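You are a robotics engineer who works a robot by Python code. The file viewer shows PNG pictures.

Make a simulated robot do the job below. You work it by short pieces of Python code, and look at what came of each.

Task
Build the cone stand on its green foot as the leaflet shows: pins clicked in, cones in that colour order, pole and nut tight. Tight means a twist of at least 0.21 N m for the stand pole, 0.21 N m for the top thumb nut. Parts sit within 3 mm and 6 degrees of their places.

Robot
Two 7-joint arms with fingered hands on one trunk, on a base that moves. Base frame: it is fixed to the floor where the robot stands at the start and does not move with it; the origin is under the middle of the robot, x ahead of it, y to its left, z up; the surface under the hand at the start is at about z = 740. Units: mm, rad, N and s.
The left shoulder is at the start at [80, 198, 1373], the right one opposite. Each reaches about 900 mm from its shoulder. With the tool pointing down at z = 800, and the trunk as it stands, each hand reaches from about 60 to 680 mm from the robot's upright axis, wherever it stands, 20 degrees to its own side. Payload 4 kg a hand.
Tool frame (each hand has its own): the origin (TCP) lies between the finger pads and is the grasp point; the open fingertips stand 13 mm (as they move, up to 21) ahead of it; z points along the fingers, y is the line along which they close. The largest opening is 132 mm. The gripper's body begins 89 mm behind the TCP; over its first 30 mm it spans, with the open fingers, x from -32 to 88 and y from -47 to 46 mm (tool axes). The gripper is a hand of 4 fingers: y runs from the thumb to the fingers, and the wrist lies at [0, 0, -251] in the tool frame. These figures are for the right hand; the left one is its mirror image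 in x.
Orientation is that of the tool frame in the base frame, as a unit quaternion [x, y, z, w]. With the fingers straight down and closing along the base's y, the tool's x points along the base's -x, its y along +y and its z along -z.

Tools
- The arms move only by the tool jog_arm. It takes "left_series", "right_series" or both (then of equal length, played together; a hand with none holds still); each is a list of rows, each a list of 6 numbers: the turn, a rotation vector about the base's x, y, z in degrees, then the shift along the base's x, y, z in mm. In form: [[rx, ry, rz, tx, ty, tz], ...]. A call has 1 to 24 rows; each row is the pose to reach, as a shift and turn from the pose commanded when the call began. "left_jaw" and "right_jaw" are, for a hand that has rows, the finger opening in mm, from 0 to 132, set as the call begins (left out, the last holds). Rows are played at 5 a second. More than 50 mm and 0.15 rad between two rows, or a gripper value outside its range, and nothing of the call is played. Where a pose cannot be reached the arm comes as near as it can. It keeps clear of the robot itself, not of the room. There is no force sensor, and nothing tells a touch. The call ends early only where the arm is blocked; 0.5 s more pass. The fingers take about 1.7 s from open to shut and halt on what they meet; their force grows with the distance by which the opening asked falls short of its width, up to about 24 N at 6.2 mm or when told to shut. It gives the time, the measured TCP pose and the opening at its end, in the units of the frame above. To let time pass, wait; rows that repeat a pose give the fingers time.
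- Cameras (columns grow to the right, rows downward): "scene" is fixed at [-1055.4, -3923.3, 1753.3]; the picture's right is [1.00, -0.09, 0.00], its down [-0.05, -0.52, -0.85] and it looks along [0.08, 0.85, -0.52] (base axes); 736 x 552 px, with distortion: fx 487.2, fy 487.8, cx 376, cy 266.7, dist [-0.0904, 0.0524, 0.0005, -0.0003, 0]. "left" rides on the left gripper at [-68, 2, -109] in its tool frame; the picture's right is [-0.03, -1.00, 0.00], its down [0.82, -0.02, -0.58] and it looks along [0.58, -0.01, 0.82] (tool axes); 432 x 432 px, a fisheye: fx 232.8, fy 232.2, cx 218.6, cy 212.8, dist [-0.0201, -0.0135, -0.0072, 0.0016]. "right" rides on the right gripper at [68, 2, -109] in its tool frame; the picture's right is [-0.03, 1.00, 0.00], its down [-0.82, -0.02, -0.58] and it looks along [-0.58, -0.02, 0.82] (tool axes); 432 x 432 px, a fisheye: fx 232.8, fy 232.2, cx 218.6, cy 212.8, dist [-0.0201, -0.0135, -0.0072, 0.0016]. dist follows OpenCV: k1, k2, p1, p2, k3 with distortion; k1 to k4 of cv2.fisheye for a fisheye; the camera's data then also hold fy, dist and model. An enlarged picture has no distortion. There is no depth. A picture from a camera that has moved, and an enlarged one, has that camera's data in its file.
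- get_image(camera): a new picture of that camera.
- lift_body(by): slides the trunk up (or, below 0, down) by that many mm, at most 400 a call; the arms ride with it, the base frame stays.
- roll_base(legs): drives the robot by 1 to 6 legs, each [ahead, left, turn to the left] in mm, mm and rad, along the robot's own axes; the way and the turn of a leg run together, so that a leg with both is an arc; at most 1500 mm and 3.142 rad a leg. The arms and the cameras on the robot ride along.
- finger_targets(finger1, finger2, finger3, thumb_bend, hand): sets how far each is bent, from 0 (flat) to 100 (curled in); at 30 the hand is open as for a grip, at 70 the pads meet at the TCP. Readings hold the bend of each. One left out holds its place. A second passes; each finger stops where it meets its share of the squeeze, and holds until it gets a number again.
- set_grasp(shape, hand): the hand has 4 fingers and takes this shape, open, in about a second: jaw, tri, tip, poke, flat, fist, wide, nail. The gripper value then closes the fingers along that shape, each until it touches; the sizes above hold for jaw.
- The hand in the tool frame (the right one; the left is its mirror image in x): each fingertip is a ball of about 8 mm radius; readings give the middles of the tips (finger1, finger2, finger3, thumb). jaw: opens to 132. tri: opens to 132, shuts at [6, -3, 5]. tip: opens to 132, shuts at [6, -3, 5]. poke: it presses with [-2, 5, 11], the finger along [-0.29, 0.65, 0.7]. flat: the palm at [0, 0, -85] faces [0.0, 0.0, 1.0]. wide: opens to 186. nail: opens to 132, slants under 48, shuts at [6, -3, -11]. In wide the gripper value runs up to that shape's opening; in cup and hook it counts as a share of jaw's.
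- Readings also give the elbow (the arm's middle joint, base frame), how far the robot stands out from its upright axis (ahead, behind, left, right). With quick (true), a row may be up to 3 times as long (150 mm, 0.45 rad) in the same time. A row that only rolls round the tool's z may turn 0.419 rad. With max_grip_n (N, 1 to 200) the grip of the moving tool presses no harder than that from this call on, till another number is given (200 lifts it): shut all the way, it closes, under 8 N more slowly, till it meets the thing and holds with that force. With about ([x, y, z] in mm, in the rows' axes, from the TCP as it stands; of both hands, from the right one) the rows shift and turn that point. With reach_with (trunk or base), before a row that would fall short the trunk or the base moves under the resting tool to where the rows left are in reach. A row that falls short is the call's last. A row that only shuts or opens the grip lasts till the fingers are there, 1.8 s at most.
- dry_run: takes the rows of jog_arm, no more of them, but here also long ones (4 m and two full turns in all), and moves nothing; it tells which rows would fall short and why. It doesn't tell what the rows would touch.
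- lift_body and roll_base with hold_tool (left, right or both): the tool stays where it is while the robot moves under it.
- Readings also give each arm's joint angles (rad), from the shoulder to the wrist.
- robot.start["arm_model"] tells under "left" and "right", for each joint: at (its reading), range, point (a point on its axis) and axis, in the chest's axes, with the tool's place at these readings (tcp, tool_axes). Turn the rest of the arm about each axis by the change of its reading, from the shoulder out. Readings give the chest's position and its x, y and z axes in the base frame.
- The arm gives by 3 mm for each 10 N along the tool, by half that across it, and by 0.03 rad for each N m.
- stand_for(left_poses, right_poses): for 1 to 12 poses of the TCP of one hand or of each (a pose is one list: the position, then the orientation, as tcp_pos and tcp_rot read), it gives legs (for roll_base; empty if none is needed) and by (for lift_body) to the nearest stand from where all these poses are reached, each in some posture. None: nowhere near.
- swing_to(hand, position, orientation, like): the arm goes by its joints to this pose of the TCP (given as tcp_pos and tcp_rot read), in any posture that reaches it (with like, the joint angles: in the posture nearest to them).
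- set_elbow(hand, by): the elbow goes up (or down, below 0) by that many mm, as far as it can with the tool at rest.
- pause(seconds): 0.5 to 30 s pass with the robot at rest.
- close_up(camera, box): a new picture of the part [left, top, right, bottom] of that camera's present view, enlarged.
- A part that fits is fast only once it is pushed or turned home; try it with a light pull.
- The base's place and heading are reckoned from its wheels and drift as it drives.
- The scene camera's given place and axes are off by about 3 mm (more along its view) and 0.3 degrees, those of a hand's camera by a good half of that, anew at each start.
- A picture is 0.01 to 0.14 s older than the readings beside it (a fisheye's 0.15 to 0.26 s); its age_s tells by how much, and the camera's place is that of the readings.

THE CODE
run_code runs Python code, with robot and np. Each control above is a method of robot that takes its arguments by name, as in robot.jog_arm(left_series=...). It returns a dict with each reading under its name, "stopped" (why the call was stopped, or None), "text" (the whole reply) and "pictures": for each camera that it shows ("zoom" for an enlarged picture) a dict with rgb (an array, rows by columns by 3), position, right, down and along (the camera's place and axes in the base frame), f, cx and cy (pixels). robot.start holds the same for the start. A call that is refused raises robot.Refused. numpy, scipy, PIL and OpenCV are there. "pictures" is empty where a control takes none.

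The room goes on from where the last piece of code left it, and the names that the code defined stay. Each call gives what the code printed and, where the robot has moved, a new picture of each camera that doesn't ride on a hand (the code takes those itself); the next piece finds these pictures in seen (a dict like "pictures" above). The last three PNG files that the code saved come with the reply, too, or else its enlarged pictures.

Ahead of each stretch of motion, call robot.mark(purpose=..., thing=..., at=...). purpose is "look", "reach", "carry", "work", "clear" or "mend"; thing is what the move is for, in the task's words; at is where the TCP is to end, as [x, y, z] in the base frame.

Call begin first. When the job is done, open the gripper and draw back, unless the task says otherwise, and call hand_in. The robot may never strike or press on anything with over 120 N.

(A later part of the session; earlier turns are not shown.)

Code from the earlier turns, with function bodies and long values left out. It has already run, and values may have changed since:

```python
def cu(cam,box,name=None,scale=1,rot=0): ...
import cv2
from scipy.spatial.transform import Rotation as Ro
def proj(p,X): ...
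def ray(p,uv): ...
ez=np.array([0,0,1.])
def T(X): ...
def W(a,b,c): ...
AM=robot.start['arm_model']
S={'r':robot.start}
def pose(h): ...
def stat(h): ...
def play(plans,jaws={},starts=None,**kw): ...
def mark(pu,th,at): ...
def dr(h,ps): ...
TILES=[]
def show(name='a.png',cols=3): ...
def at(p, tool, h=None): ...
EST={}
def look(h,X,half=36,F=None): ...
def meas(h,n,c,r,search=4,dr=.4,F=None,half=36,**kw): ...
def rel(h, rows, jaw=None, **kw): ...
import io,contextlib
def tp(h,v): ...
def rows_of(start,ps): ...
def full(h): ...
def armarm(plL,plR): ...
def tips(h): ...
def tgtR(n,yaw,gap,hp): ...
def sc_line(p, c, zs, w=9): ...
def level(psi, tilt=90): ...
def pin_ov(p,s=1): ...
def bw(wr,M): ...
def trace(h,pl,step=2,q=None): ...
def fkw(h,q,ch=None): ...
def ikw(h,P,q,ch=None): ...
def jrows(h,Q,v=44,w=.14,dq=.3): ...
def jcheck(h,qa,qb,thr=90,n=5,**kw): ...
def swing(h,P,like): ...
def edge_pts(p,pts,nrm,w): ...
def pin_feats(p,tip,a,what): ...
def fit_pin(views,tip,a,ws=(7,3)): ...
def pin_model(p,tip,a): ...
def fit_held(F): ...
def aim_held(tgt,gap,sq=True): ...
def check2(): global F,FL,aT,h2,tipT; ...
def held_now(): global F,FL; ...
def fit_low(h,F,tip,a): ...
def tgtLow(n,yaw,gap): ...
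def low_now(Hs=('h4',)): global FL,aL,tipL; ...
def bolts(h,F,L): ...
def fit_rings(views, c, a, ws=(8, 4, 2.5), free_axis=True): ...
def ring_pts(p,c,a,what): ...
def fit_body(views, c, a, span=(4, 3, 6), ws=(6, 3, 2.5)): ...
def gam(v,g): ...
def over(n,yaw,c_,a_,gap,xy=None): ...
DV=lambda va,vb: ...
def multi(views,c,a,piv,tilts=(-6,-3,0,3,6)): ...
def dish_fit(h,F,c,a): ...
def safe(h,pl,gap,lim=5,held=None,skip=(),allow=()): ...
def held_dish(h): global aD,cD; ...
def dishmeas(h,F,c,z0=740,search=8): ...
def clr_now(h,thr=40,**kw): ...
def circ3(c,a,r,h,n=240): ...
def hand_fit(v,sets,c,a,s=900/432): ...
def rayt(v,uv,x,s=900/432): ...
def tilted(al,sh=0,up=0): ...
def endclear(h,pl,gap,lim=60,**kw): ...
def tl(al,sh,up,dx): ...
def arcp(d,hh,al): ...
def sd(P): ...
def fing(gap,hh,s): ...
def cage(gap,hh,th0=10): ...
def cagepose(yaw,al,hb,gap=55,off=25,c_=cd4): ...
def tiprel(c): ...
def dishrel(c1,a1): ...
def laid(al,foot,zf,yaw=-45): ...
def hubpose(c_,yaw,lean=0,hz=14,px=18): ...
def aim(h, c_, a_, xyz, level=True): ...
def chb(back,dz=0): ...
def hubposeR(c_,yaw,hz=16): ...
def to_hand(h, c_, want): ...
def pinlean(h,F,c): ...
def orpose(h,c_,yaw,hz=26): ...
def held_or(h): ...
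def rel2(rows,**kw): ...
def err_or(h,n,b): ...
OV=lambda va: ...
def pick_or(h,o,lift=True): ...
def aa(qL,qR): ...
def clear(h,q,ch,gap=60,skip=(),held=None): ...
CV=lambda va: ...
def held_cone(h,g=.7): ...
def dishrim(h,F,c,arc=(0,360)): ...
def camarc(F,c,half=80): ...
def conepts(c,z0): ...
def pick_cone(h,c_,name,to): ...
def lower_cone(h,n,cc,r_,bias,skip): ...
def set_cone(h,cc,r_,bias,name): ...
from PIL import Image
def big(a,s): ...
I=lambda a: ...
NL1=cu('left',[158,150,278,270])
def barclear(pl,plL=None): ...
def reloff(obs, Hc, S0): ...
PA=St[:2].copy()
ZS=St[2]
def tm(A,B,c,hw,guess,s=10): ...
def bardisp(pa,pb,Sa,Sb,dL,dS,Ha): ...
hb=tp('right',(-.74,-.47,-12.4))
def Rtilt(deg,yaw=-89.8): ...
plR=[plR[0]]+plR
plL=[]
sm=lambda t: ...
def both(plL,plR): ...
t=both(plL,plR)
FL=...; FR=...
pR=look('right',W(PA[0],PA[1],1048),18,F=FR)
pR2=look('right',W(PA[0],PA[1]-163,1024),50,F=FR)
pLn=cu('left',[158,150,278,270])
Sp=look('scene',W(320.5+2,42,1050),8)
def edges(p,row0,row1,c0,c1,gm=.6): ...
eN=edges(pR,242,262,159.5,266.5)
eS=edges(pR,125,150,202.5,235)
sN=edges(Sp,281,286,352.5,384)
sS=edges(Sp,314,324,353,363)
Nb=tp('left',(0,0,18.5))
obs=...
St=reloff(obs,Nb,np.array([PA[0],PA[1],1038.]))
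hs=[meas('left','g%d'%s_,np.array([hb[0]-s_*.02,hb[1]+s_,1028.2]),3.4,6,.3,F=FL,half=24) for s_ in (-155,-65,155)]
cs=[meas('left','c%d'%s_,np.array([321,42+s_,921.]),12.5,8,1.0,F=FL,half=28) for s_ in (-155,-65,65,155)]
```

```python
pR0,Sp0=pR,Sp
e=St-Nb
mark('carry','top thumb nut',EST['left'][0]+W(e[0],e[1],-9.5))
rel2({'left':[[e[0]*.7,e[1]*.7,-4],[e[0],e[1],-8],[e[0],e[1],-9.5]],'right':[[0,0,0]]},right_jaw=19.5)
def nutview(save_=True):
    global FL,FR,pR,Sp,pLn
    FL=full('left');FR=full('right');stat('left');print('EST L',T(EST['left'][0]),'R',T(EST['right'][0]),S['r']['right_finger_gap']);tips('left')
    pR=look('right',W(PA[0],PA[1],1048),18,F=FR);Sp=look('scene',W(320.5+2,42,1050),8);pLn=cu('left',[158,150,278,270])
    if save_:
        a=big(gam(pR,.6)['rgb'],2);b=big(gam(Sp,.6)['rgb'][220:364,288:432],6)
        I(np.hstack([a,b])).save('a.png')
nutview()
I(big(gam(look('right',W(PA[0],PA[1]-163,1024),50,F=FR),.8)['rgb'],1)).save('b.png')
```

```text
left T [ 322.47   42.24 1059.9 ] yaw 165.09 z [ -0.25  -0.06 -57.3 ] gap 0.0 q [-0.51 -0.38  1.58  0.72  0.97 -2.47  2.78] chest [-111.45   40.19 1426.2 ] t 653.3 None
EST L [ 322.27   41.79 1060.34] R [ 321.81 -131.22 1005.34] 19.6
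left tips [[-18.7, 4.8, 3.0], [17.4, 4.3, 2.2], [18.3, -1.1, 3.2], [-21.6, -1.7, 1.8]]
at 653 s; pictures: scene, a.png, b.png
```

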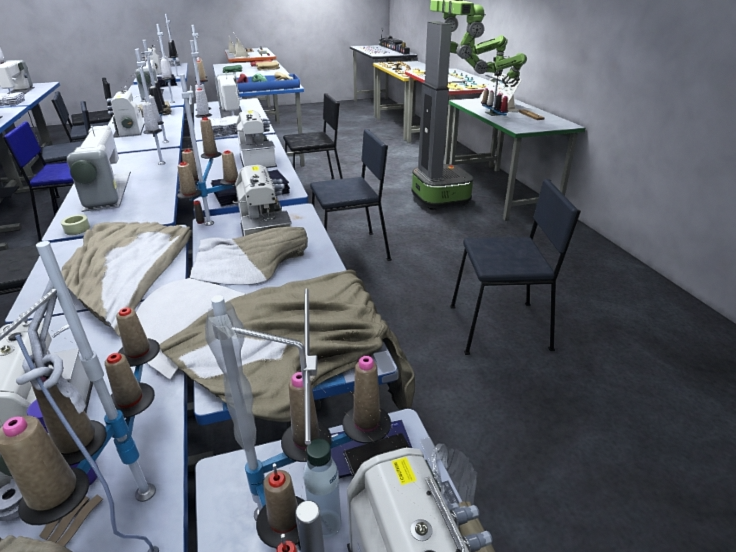

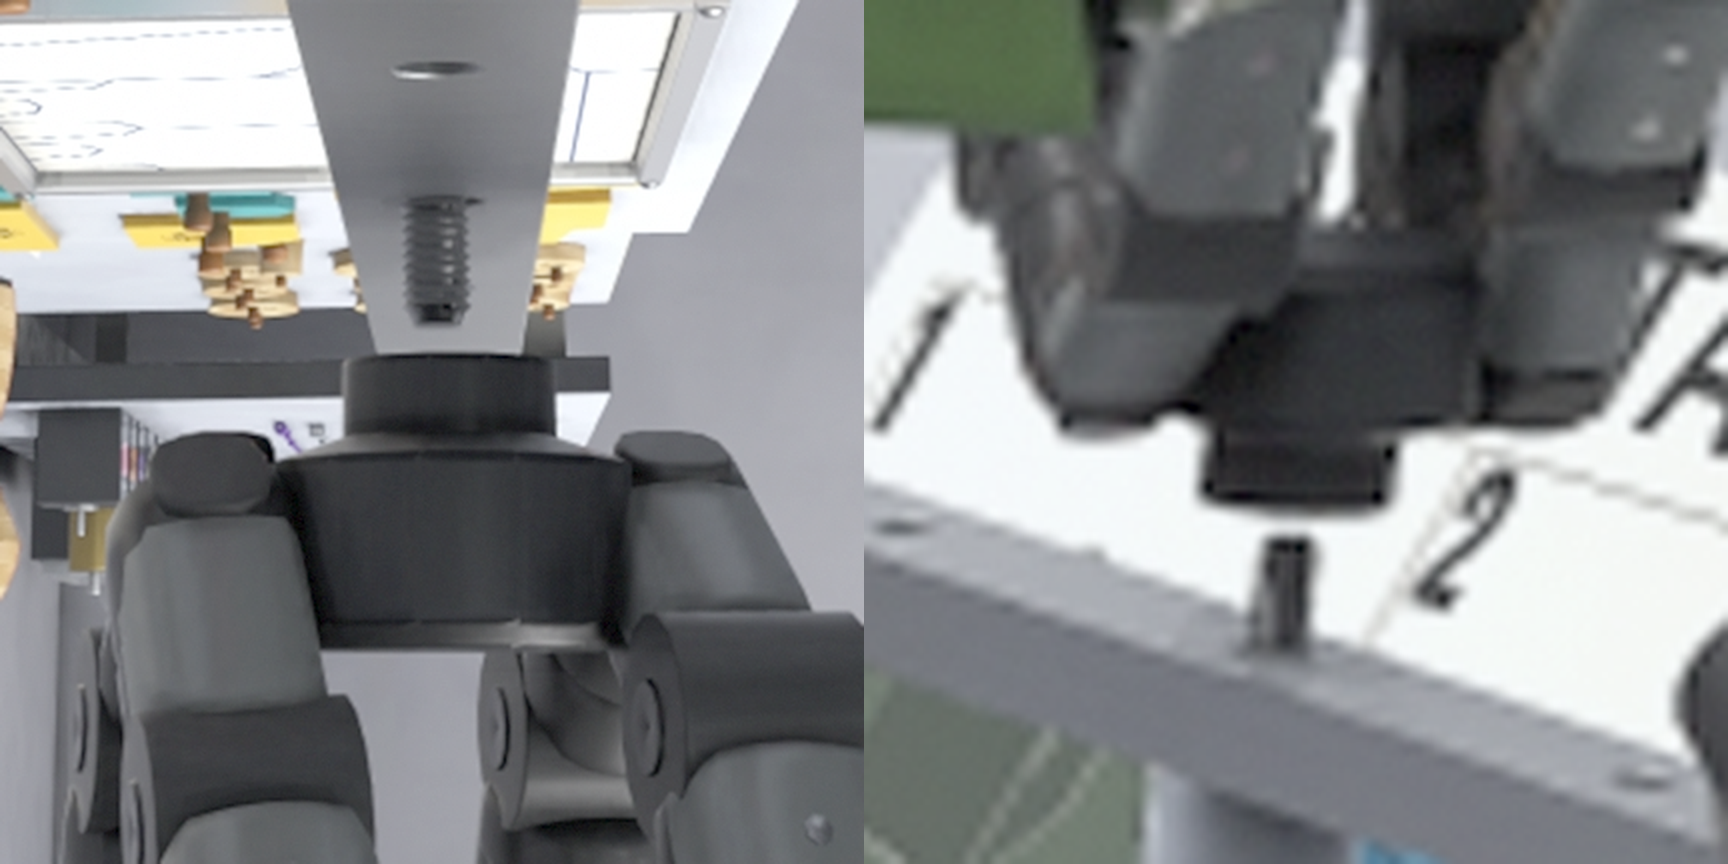

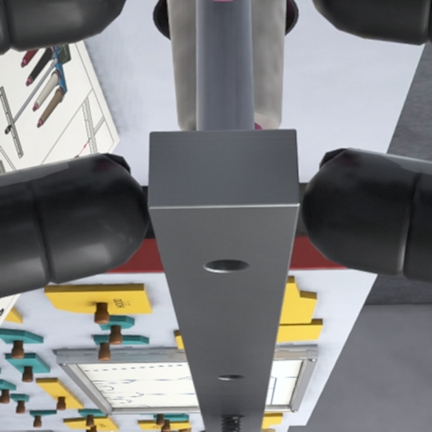

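```python
eN=edges(pR,185,208,171.5,277.5);eS=edges(pR,125,150,202.5,235);print(eN,eN.mean(),eS,eS.mean())
sN=edges(Sp,296,302,344.5,376);sS2=edges(Sp,312,322,353.5,363);print(sN,sN.mean(),sS2,sS2.mean())
Nb=tp('left',(0,0,18.5))
obs=[(pR,np.array([eS.mean(),161]),np.array([eN.mean(),178.5]),.2),(Sp,np.array([sS2.mean()+.7,310]),np.array([sN.mean()-.4,302.5]),.3)]
St=reloff(obs,Nb,np.array([PA[0],PA[1],1038.]));print('by readings',np.array([*PA,ZS])-Nb)
TILES.clear()
hs=[meas('left','g%d'%s_,np.array([hb[0]-s_*.005,hb[1]+s_,1028.2]),3.3,6,.3,F=FL,half=24) for s_ in (-155,-65,155)]
print((hs[0]+hs[2])/2,np.degrees(np.arctan2(hs[0][0]-hs[2][0],hs[2][1]-hs[0][1])),np.linalg.norm(hs[0]-hs[2]));TILES.clear();I(pLn['rgb']).save('a.png')
```

```text
[172.63 277.14] 224.88156 [202.65 233.13] 217.89014
[343.55 376.27] 359.90854 [353.27 362.05] 357.65906
stud [ 323.31   43.73 1038.44] stud-hole [ 1.08  1.96 -3.4 ] res [[0.06, -0.4], [0.11, -0.87]]
by readings [ 0.43  0.39 -3.96]
g-155 322.25 -113.13 z1028.2 r3.13
g-65 322.13 -23.17 z1028.2 r3.22
g155 321.88 198.25 z1028.2 r3.19
[ 322.06   42.56 1028.2 ] 0.06768132843247221 311.3794658369515
at 653 s; pictures: a.png
```

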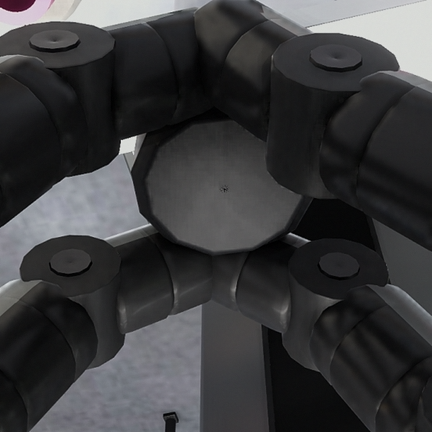

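```python
mark('carry','top thumb nut',EST['left'][0]+W(1.05,1.8,-6))
rel('left',[[1.05,1.8,-1],[1.05,1.8,-3.2],[1.05,1.8,-6]])
nutview()
def nutpos():
    # neck edges and lower rim of the nut in the right camera, as x' offset from the stud and gap to the bar
    g=cv2.GaussianBlur(pR['rgb'].astype(np.float32).mean(2),(0,0),.6)
    col=g[60:260,[185,190,195,243,248,253]].mean(1);d=np.gradient(col);i=int(np.argmin(d));v=60+i+.5*(d[i-1]-d[i+1])/(d[i-1]-2*d[i]+d[i+1])
    e_=edges(pR,int(v)+8,int(v)+28,166,272);print('rim row %.1f  neck'%v,e_,e_.mean().round(1));return v
nutpos()
```

```text
left T [ 322.87   45.33 1054.1 ] yaw 165.09 z [ -0.25  -0.06 -57.3 ] gap 0.0 q [-0.5  -0.38  1.56  0.73  0.95 -2.46  2.76] chest [-111.71   39.95 1426.3 ] t 654.2 None
left T [ 322.87   45.33 1054.  ] yaw 165.09 z [ -0.25  -0.06 -57.3 ] gap 0.0 q [-0.5  -0.38  1.56  0.73  0.95 -2.46  2.76] chest [-111.69   40.04 1426.2 ] t 654.7 None
EST L [ 322.83   45.12 1054.68] R [ 321.79 -131.31 1005.34] 19.6
left tips [[-18.7, 4.8, 3.0], [17.4, 4.3, 2.2], [18.3, -1.1, 3.2], [-21.6, -1.7, 1.8]]
rim row 148.5  neck [164.74 269.03] 216.9
at 655 s; pictures: scene, a.png
```

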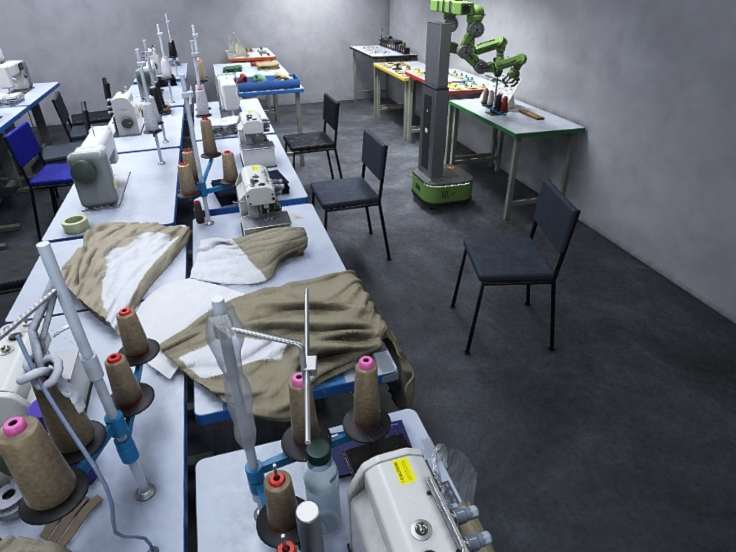

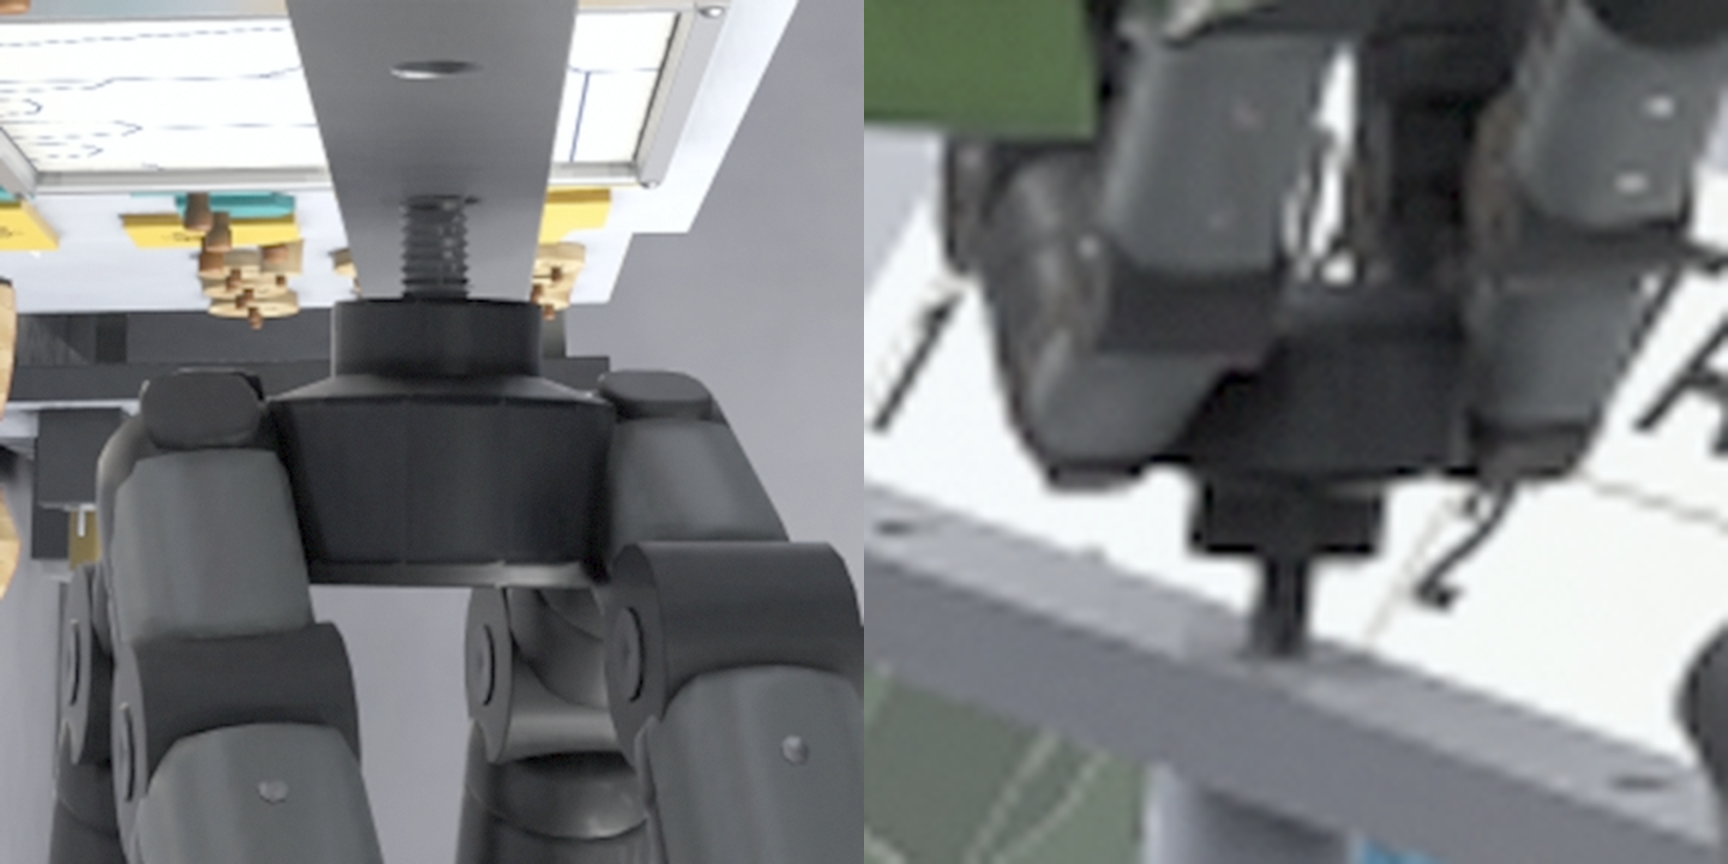

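```python
mark('work','top thumb nut',EST['left'][0]+W(0,0,-2.2))
rel('left',[[0,-.3,-1.2],[0,-.3,-2.2]])
nutview();v=nutpos();print('gap',(v-94)/6.15)
```

```text
left T [ 321.66   42.73 1051.5 ] yaw 165.09 z [ -0.14  -0.08 -57.3 ] gap 0.0 q [-0.5  -0.39  1.56  0.73  0.95 -2.45  2.75] chest [-111.68   39.63 1425.4 ] t 655.3 None
left T [ 321.54   42.66 1051.7 ] yaw 165.09 z [ -0.17  -0.19 -57.3 ] gap 0.0 q [-0.5  -0.39  1.56  0.73  0.95 -2.45  2.75] chest [-111.76   39.75 1425.5 ] t 655.8 None
EST L [ 321.59   42.91 1052.23] R [ 321.77 -131.35 1005.36] 19.6
left tips [[-18.7, 4.8, 3.0], [17.4, 4.3, 2.2], [18.3, -1.1, 3.2], [-21.6, -1.7, 1.8]]
rim row 128.1  neck [169.8  272.99] 221.4
gap 5.544277
at 656 s; pictures: scene, a.png
```

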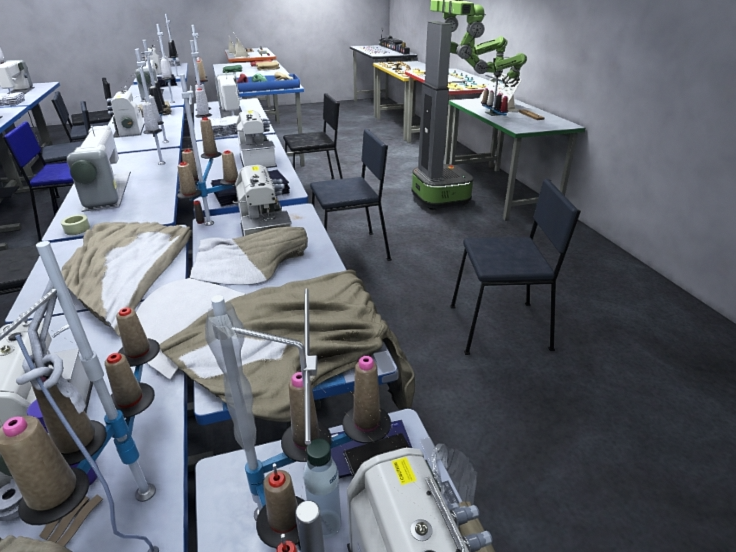

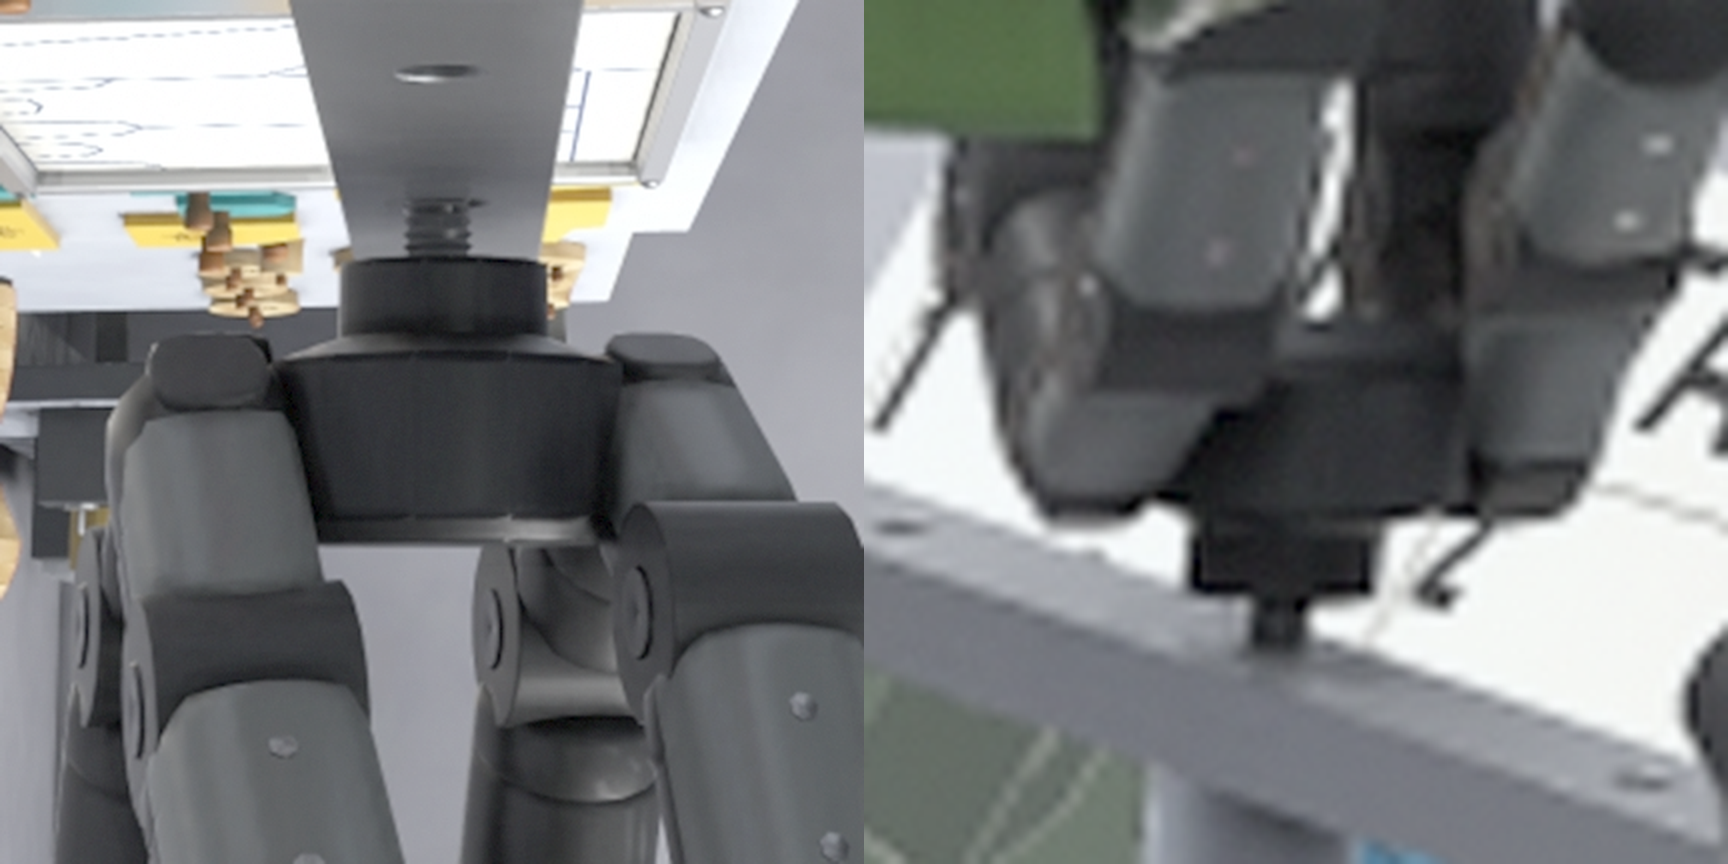

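```python
rel('left',[[.2,0,-1],[.2,0,-2]])
nutview();v=nutpos();print('gap',(v-95)/6.15)
```

```text
left T [ 323.03   43.34 1049.7 ] yaw 165.20 z [ -0.05  -0.22 -57.3 ] gap 0.0 q [-0.5  -0.38  1.55  0.74  0.94 -2.44  2.75] chest [-112.46   39.81 1426.  ] t 656.2 None
left T [ 323.05   43.44 1049.6 ] yaw 164.97 z [ -0.17  -0.19 -57.3 ] gap 0.0 q [-0.5  -0.38  1.55  0.73  0.94 -2.44  2.75] chest [-112.46   39.81 1426.  ] t 656.7 None
EST L [ 323.03   43.32 1050.59] R [ 321.2  -131.83 1005.47] 19.6
left tips [[-18.7, 4.8, 3.0], [17.4, 4.3, 2.2], [18.3, -1.1, 3.2], [-21.6, -1.7, 1.8]]
rim row 120.0  neck [165.54 268.93] 217.2
gap 4.070241
at 657 s; pictures: scene, a.png
```

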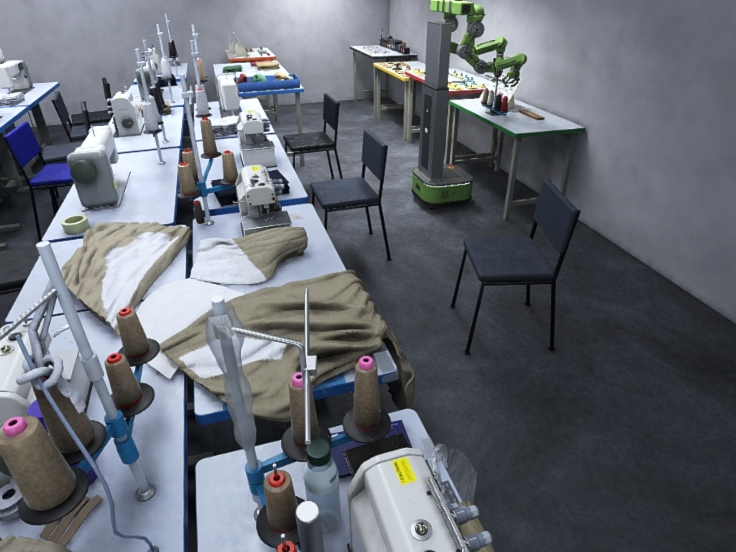

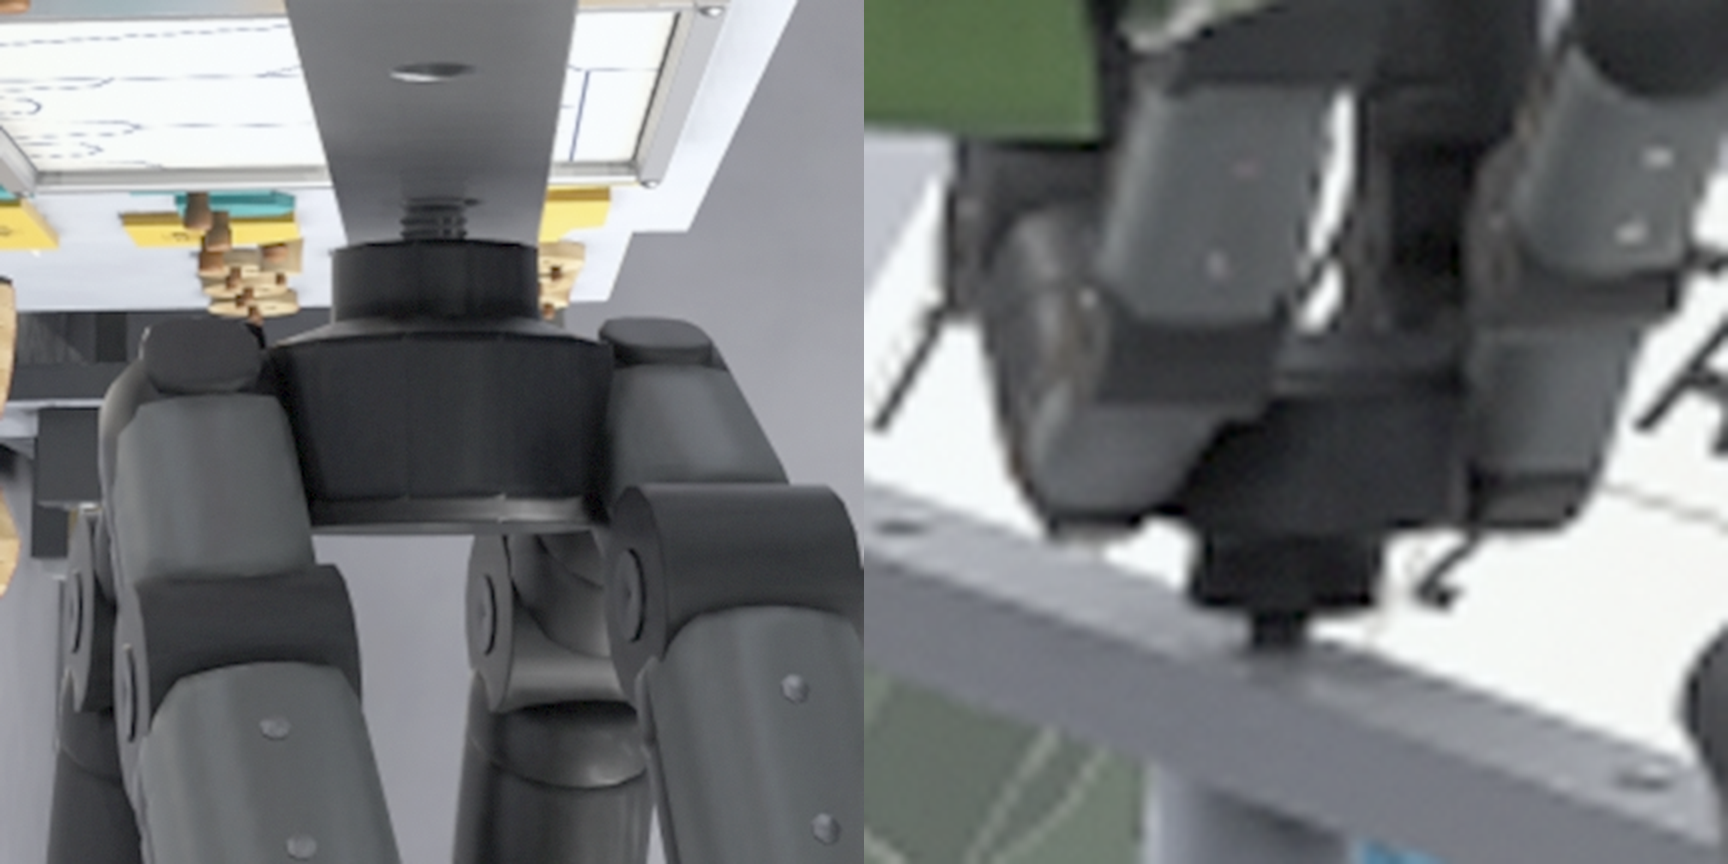

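```python
print(AM['left']['range'][6])
def stroke(deg,dz,hold=(0,-1.15),step=20,do=True):
    p0,M0=EST['left'];c=p0+M0@np.array([hold[0],hold[1],0]);n=int(np.ceil(abs(deg)/step))+1
    sp=np.ones(n);sp[0]=.5;sp[-1]=.5;f=np.cumsum(sp)/sp.sum();ps=[]
    for t in f:
        Rz=Ro.from_euler('z',np.radians(deg*t)).as_matrix();ps.append((c+Rz@(p0-c)+ez*dz*t,Rz@M0))
    t=dr('left',ps)
    if do and t.startswith('every'): play({'left':ps},{},{'left':EST['left']},quick=True)
    return ps
ps=stroke(-320,-1.5,do=False);armarm(ps,[EST['right']])
if safe('left',ps,0,lim=-5,allow=('pole',)):
    stroke(-320,-1.5)
    nutview();v=nutpos();print('gap',(v-95)/6.15)
    I(np.hstack([gam(NL1,.5)['rgb'],gam(pLn,.5)['rgb']])).save('b.png')
```

```text
[-3.00197, 3.00197]
every row is in reach
arm-arm (78, 5)
left 17 rows; col 131 q [-0.5  -0.21  1.12  1.15  1.3  -2.86 -2.48] {'pole': (-2, 'fing', 5), 'gbar': (6, 'fing', 12)}
every row is in reach
every row is in reach
left T [ 321.38   41.98 1050.2 ] yaw -155.15 z [ -0.23  -0.02 -57.3 ] gap 0.0 q [-0.5  -0.29  1.32  0.97  1.13 -2.67 -2.66] chest [-113.54   40.05 1423.8 ] t 660.5 None
left T [ 321.38   41.98 1050.2 ] yaw -155.15 z [ -0.23  -0.02 -57.3 ] gap 0.0 q [-0.5  -0.29  1.32  0.97  1.13 -2.67 -2.66] chest [-113.54   40.05 1423.8 ] t 661.0 None
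EST L [ 321.64   42.68 1049.94] R [ 320.69 -132.2  1005.31] 19.6
left tips [[-18.7, 4.8, 3.0], [17.4, 4.3, 2.2], [18.3, -1.1, 3.2], [-21.6, -1.7, 1.8]]
rim row 105.7  neck [170.76 273.23] 222.0
gap 1.7416307
at 661 s; pictures: scene, a.png, b.png
```

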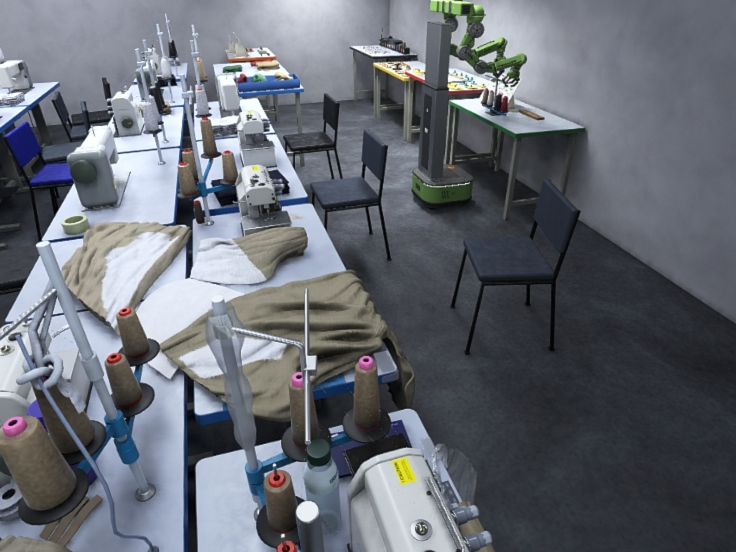

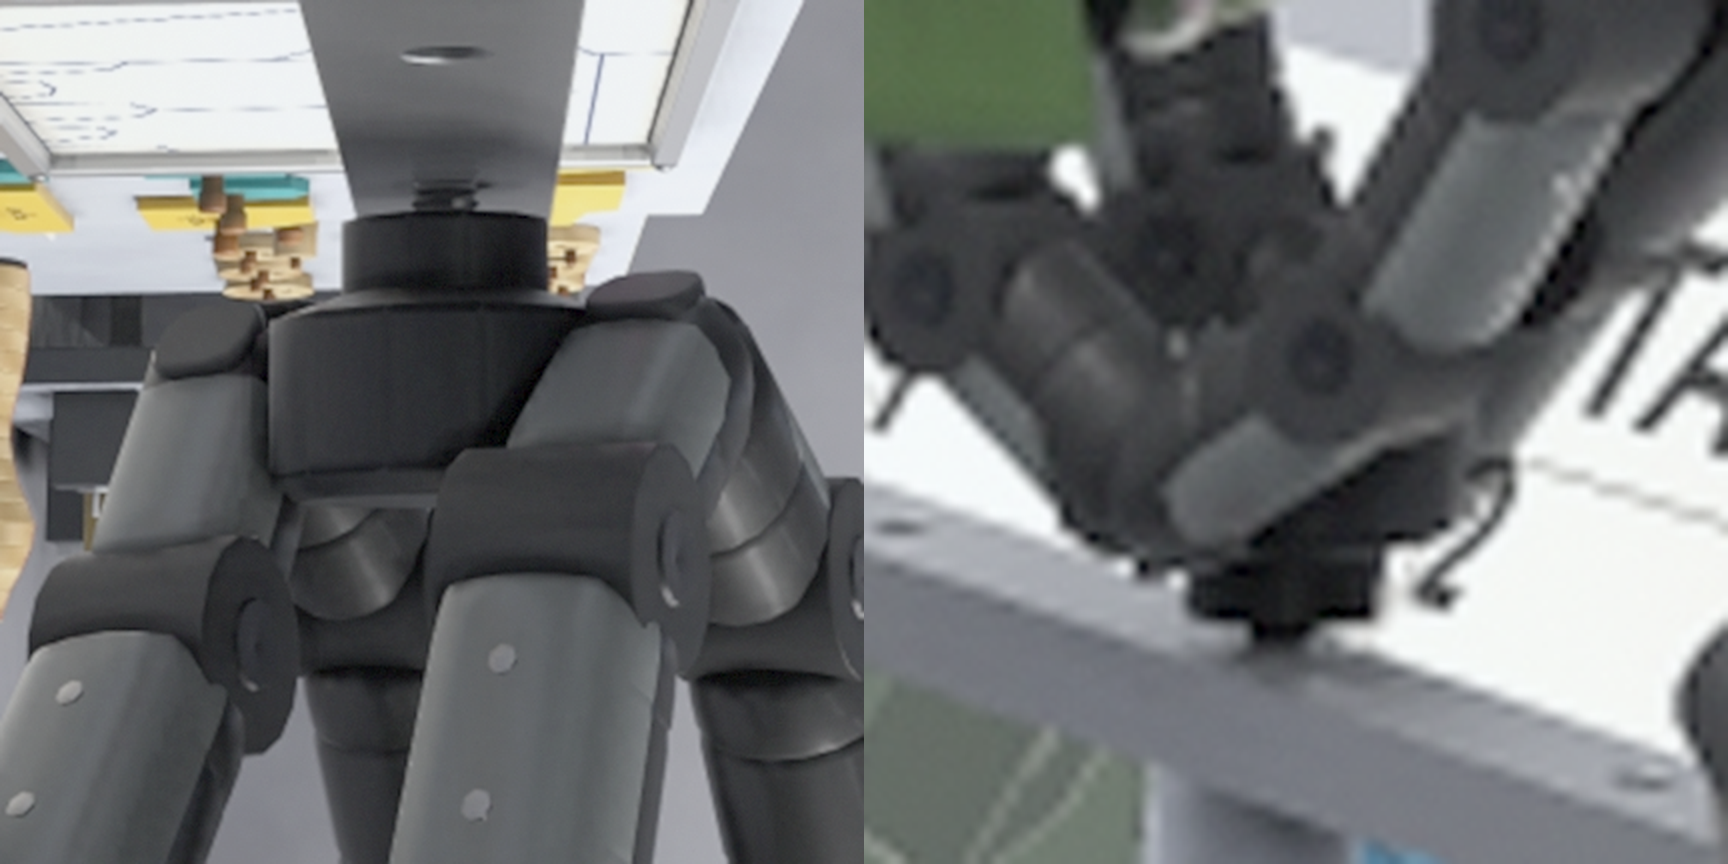

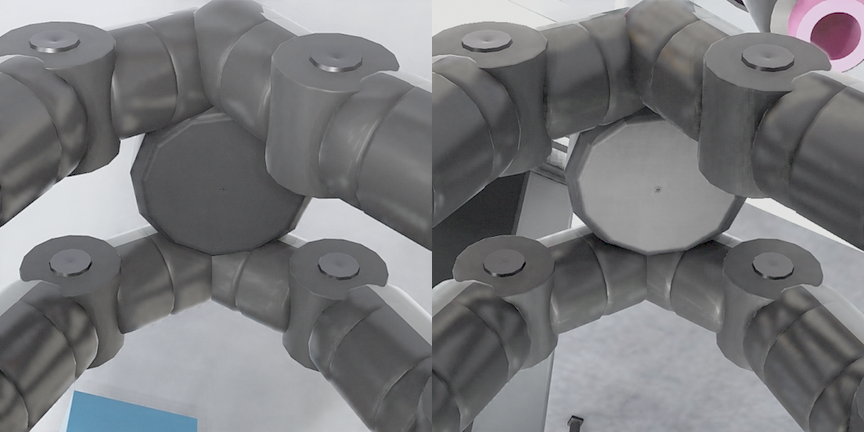

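```python
BOX=None
def nutgap():
    # gap under the nut, tied to the bar's near hole in the same picture
    g=cv2.GaussianBlur(pR['rgb'].astype(np.float32).mean(2),(0,0),.6)
    with contextlib.redirect_stdout(io.StringIO()): d=tm(pRref,pR,(217,35),(34,12),(217,35),s=14)
    cols=(np.array([185,190,195,243,248,253])+int(round(d[0])))
    col=g[60:260][:,cols].mean(1);dd=np.gradient(col);i=int(np.argmin(dd[:90]));v=60+i+.5*(dd[i-1]-dd[i+1])/(dd[i-1]-2*dd[i]+dd[i+1])
    gp=(v-d[1]-95)/6.15;print('shift',d.round(1),'gap %.2f'%gp);return gp
pRref=pR0
pRref=dict(pR);pRref['rgb']=np.roll(pR['rgb'],(8,-5),(0,1))
gp=nutgap()
NA=np.array([322.0,42.2])
def back(deg,z,jaw=30):
    p0,M0=EST['left'];c=p0+M0@np.array([0,-1.15,0]);n=int(np.ceil(abs(deg)/24))+1
    sp=np.ones(n);sp[0]=.5;sp[-1]=.5;f=np.cumsum(sp)/sp.sum();ps=[(p0,M0)]
    for t in f:
        Rz=Ro.from_euler('z',np.radians(deg*t)).as_matrix();ps.append((c+Rz@(p0-c)+ez*(z-p0[2])*min(1,2*t),Rz@M0))
    t=dr('left',ps)
    if t.startswith('every'): play({'left':ps},{'left':jaw},{'left':EST['left']},quick=True)
def nutdot(F,z):
    # the nut's centre dot in the left tool frame, for a top at height z
    p=at(dict(cu('left',[188,170,248,230]),hand='left'),F['tool'])
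    g=p['rgb'].astype(np.float32).mean(2);hp=np.abs(cv2.GaussianBlur(g,(0,0),1.2)-cv2.GaussianBlur(g,(0,0),5))
    u0=proj(p,W(NA[0],NA[1],z)).round().astype(int);w=hp[u0[1]-40:u0[1]+41,u0[0]-40:u0[0]+41];j,i=np.unravel_index(np.argmax(cv2.GaussianBlur(w,(0,0),1.5)),w.shape)
    uv=np.array([u0[0]-40+i,u0[1]-40+j],float);o,d=ray(p,uv);X=o+d*(z-o[2])/d[2];v=F['tool'][1].T@(X-F['tool'][0]);print('dot',uv,T(X),'in tool',v);return v,p
v0,pd0=nutdot(FL,1028.2+gp+21)
mark('reach','top thumb nut',W(NA[0],NA[1],1049.3))
back(328,1028.2+gp+18.3)
nutview(False);gp=nutgap();v1,pd1=nutdot(FL,1028.2+gp+21)
I(np.hstack([big(gam(pR,.6)['rgb'],1),gam(pd0,.5)['rgb'],gam(pd1,.5)['rgb'],gam(pLn,.5)['rgb']])).save('a.png')
```

```text
shift [ 5. -8.] gap 3.04
dot [235. 231.] [ 322.19   40.83 1052.24] in tool [ 0.3 -1.9 -2.3]
every row is in reach
left T [ 322.79   44.53 1048.8 ] yaw 173.22 z [ -0.58  -0.02 -57.3 ] gap 29.9 q [-0.5  -0.37  1.54  0.74  0.96 -2.46  2.91] chest [-111.9    39.58 1424.7 ] t 665.3 None
left T [ 322.7    44.14 1048.5 ] yaw 173.11 z [ -0.49  -0.15 -57.3 ] gap 29.9 q [-0.5  -0.37  1.54  0.74  0.96 -2.46  2.9 ] chest [-111.9    39.58 1424.8 ] t 665.8 None
EST L [ 323.64   43.85 1048.11] R [ 321.91 -130.98 1004.9 ] 19.6
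left tips [[-17.8, 23.1, 4.9], [17.4, 23.0, 4.5], [17.6, -23.1, 4.7], [-17.6, -23.1, 5.1]]
shift [ 2.  -8.3] gap 3.14
dot [250. 254.] [ 322.14   40.93 1052.34] in tool [ 1.17 -3.09 -4.23]
at 666 s; pictures: scene, a.png
```

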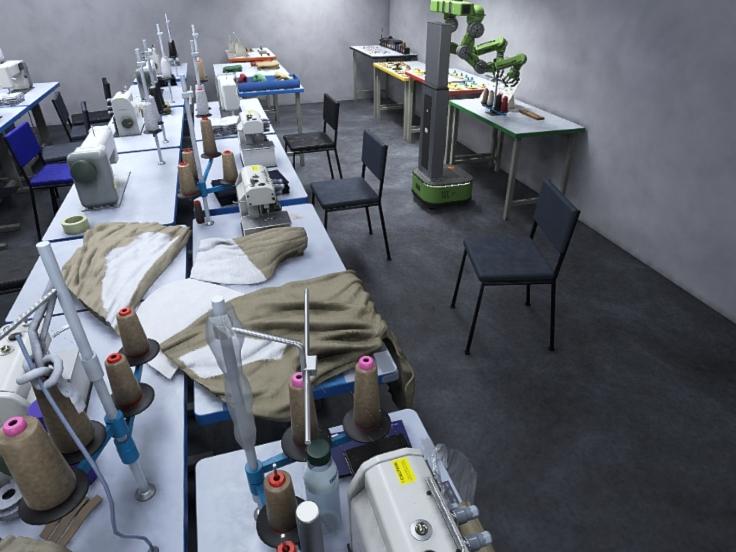

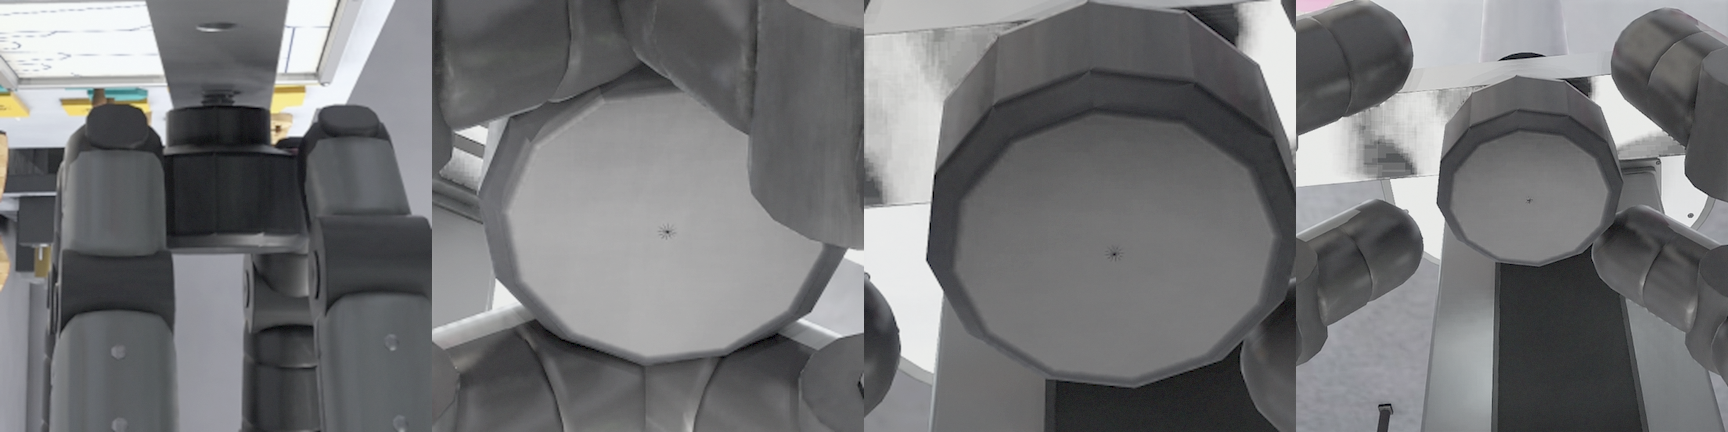

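```python
def regrip(v,zt=-3.2,hold=(0.2,-1.2)):
    d=T(EST['left'][1]@np.array([v[0]-hold[0],v[1]-hold[1],v[2]-zt]));print('centre by',d)
    if np.linalg.norm(d[:2])<.8 and abs(d[2])<1.2: d=d*0
    rel('left',[list(d),[*d]],jaw=0)
    if S['r']['left_finger_gap']>1: rel('left',[[0,0,0]],jaw=0)
regrip(v1)
nutview(False);gp=nutgap();v2,pd2=nutdot(FL,1028.2+gp+21)
I(np.hstack([big(gam(pR,.6)['rgb'],1),gam(pd1,.5)['rgb'],gam(pd2,.5)['rgb'],gam(pLn,.5)['rgb']])).save('a.png')
```

```text
centre by [-1.18 -1.76  1.03]
left T [ 323.45   42.94 1048.4 ] yaw 172.99 z [ -0.49  -0.15 -57.3 ] gap 10.6 q [-0.5  -0.37  1.54  0.73  0.96 -2.46  2.91] chest [-111.9    39.58 1424.8 ] t 666.7 None
left T [ 323.2   43.2 1048.5] yaw 172.99 z [ -0.6   -0.13 -57.3 ] gap 0.3 q [-0.5  -0.37  1.54  0.73  0.96 -2.47  2.91] chest [-111.39   39.56 1424.8 ] t 667.4 None
left T [ 321.67   43.24 1047.9 ] yaw 172.99 z [ -0.47  -0.03 -57.3 ] gap 0.3 q [-0.51 -0.37  1.54  0.74  0.96 -2.46  2.9 ] chest [-111.76   39.75 1424.7 ] t 667.9 None
EST L [ 321.85   43.17 1048.  ] R [ 321.95 -130.78 1005.  ] 19.6
left tips [[-18.2, 4.8, 4.1], [18.2, 0.9, 3.0], [17.7, -6.5, 3.7], [-21.4, -1.8, 3.9]]
shift [ 0.9 -9.1] gap 3.22
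dot [239. 247.] [ 321.21   41.04 1052.42] in tool [ 0.42 -2.2  -4.41]
at 668 s; pictures: scene, a.png
```

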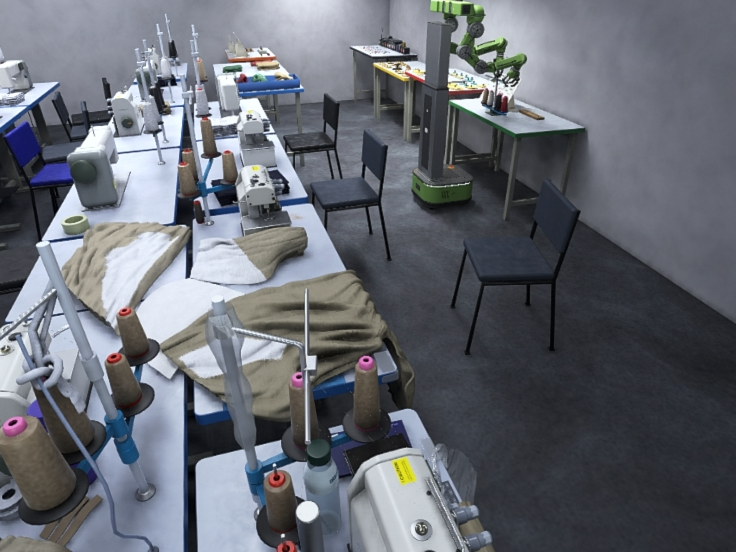

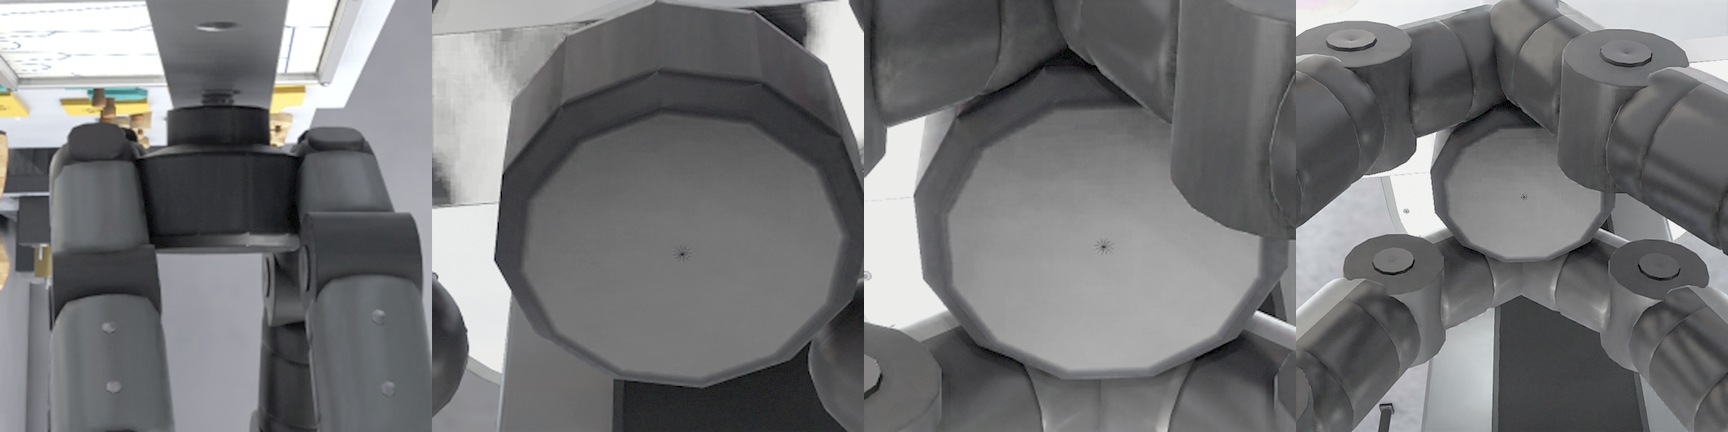

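```python
mark('work','top thumb nut',EST['left'][0]+W(0,0,-1))
stroke(-332,-0.7,hold=(0.2,-1.5),step=22)
nutview(False);gp=nutgap();v3,pd3=nutdot(FL,1028.2+gp+21)
I(np.hstack([big(gam(pR,.6)['rgb'],1),gam(pd2,.5)['rgb'],gam(pd3,.5)['rgb'],gam(pLn,.5)['rgb']])).save('a.png')
```

```text
every row is in reach
left T [ 320.69   43.88 1048.4 ] yaw -159.13 z [ -0.45  -0.15 -57.3 ] gap 0.3 q [-0.51 -0.32  1.4   0.9   1.09 -2.62 -2.77] chest [-111.45   40.19 1419.7 ] t 671.8 None
left T [ 320.69   43.88 1048.6 ] yaw -158.77 z [ -0.45  -0.15 -57.3 ] gap 0.3 q [-0.51 -0.32  1.4   0.9   1.08 -2.62 -2.76] chest [-111.48   40.51 1419.7 ] t 672.3 None
EST L [ 321.26   43.49 1048.37] R [ 321.95 -130.78 1004.9 ] 19.6
left tips [[-18.1, 6.8, 5.4], [17.0, -1.2, 2.6], [18.1, -7.7, 5.0], [-21.1, 2.4, 2.1]]
shift [-0.7 -8.2] gap 2.24
dot [236. 235.] [ 321.84   41.6  1051.44] in tool [ 0.17 -1.97 -3.08]
at 672 s; pictures: scene, a.png
```

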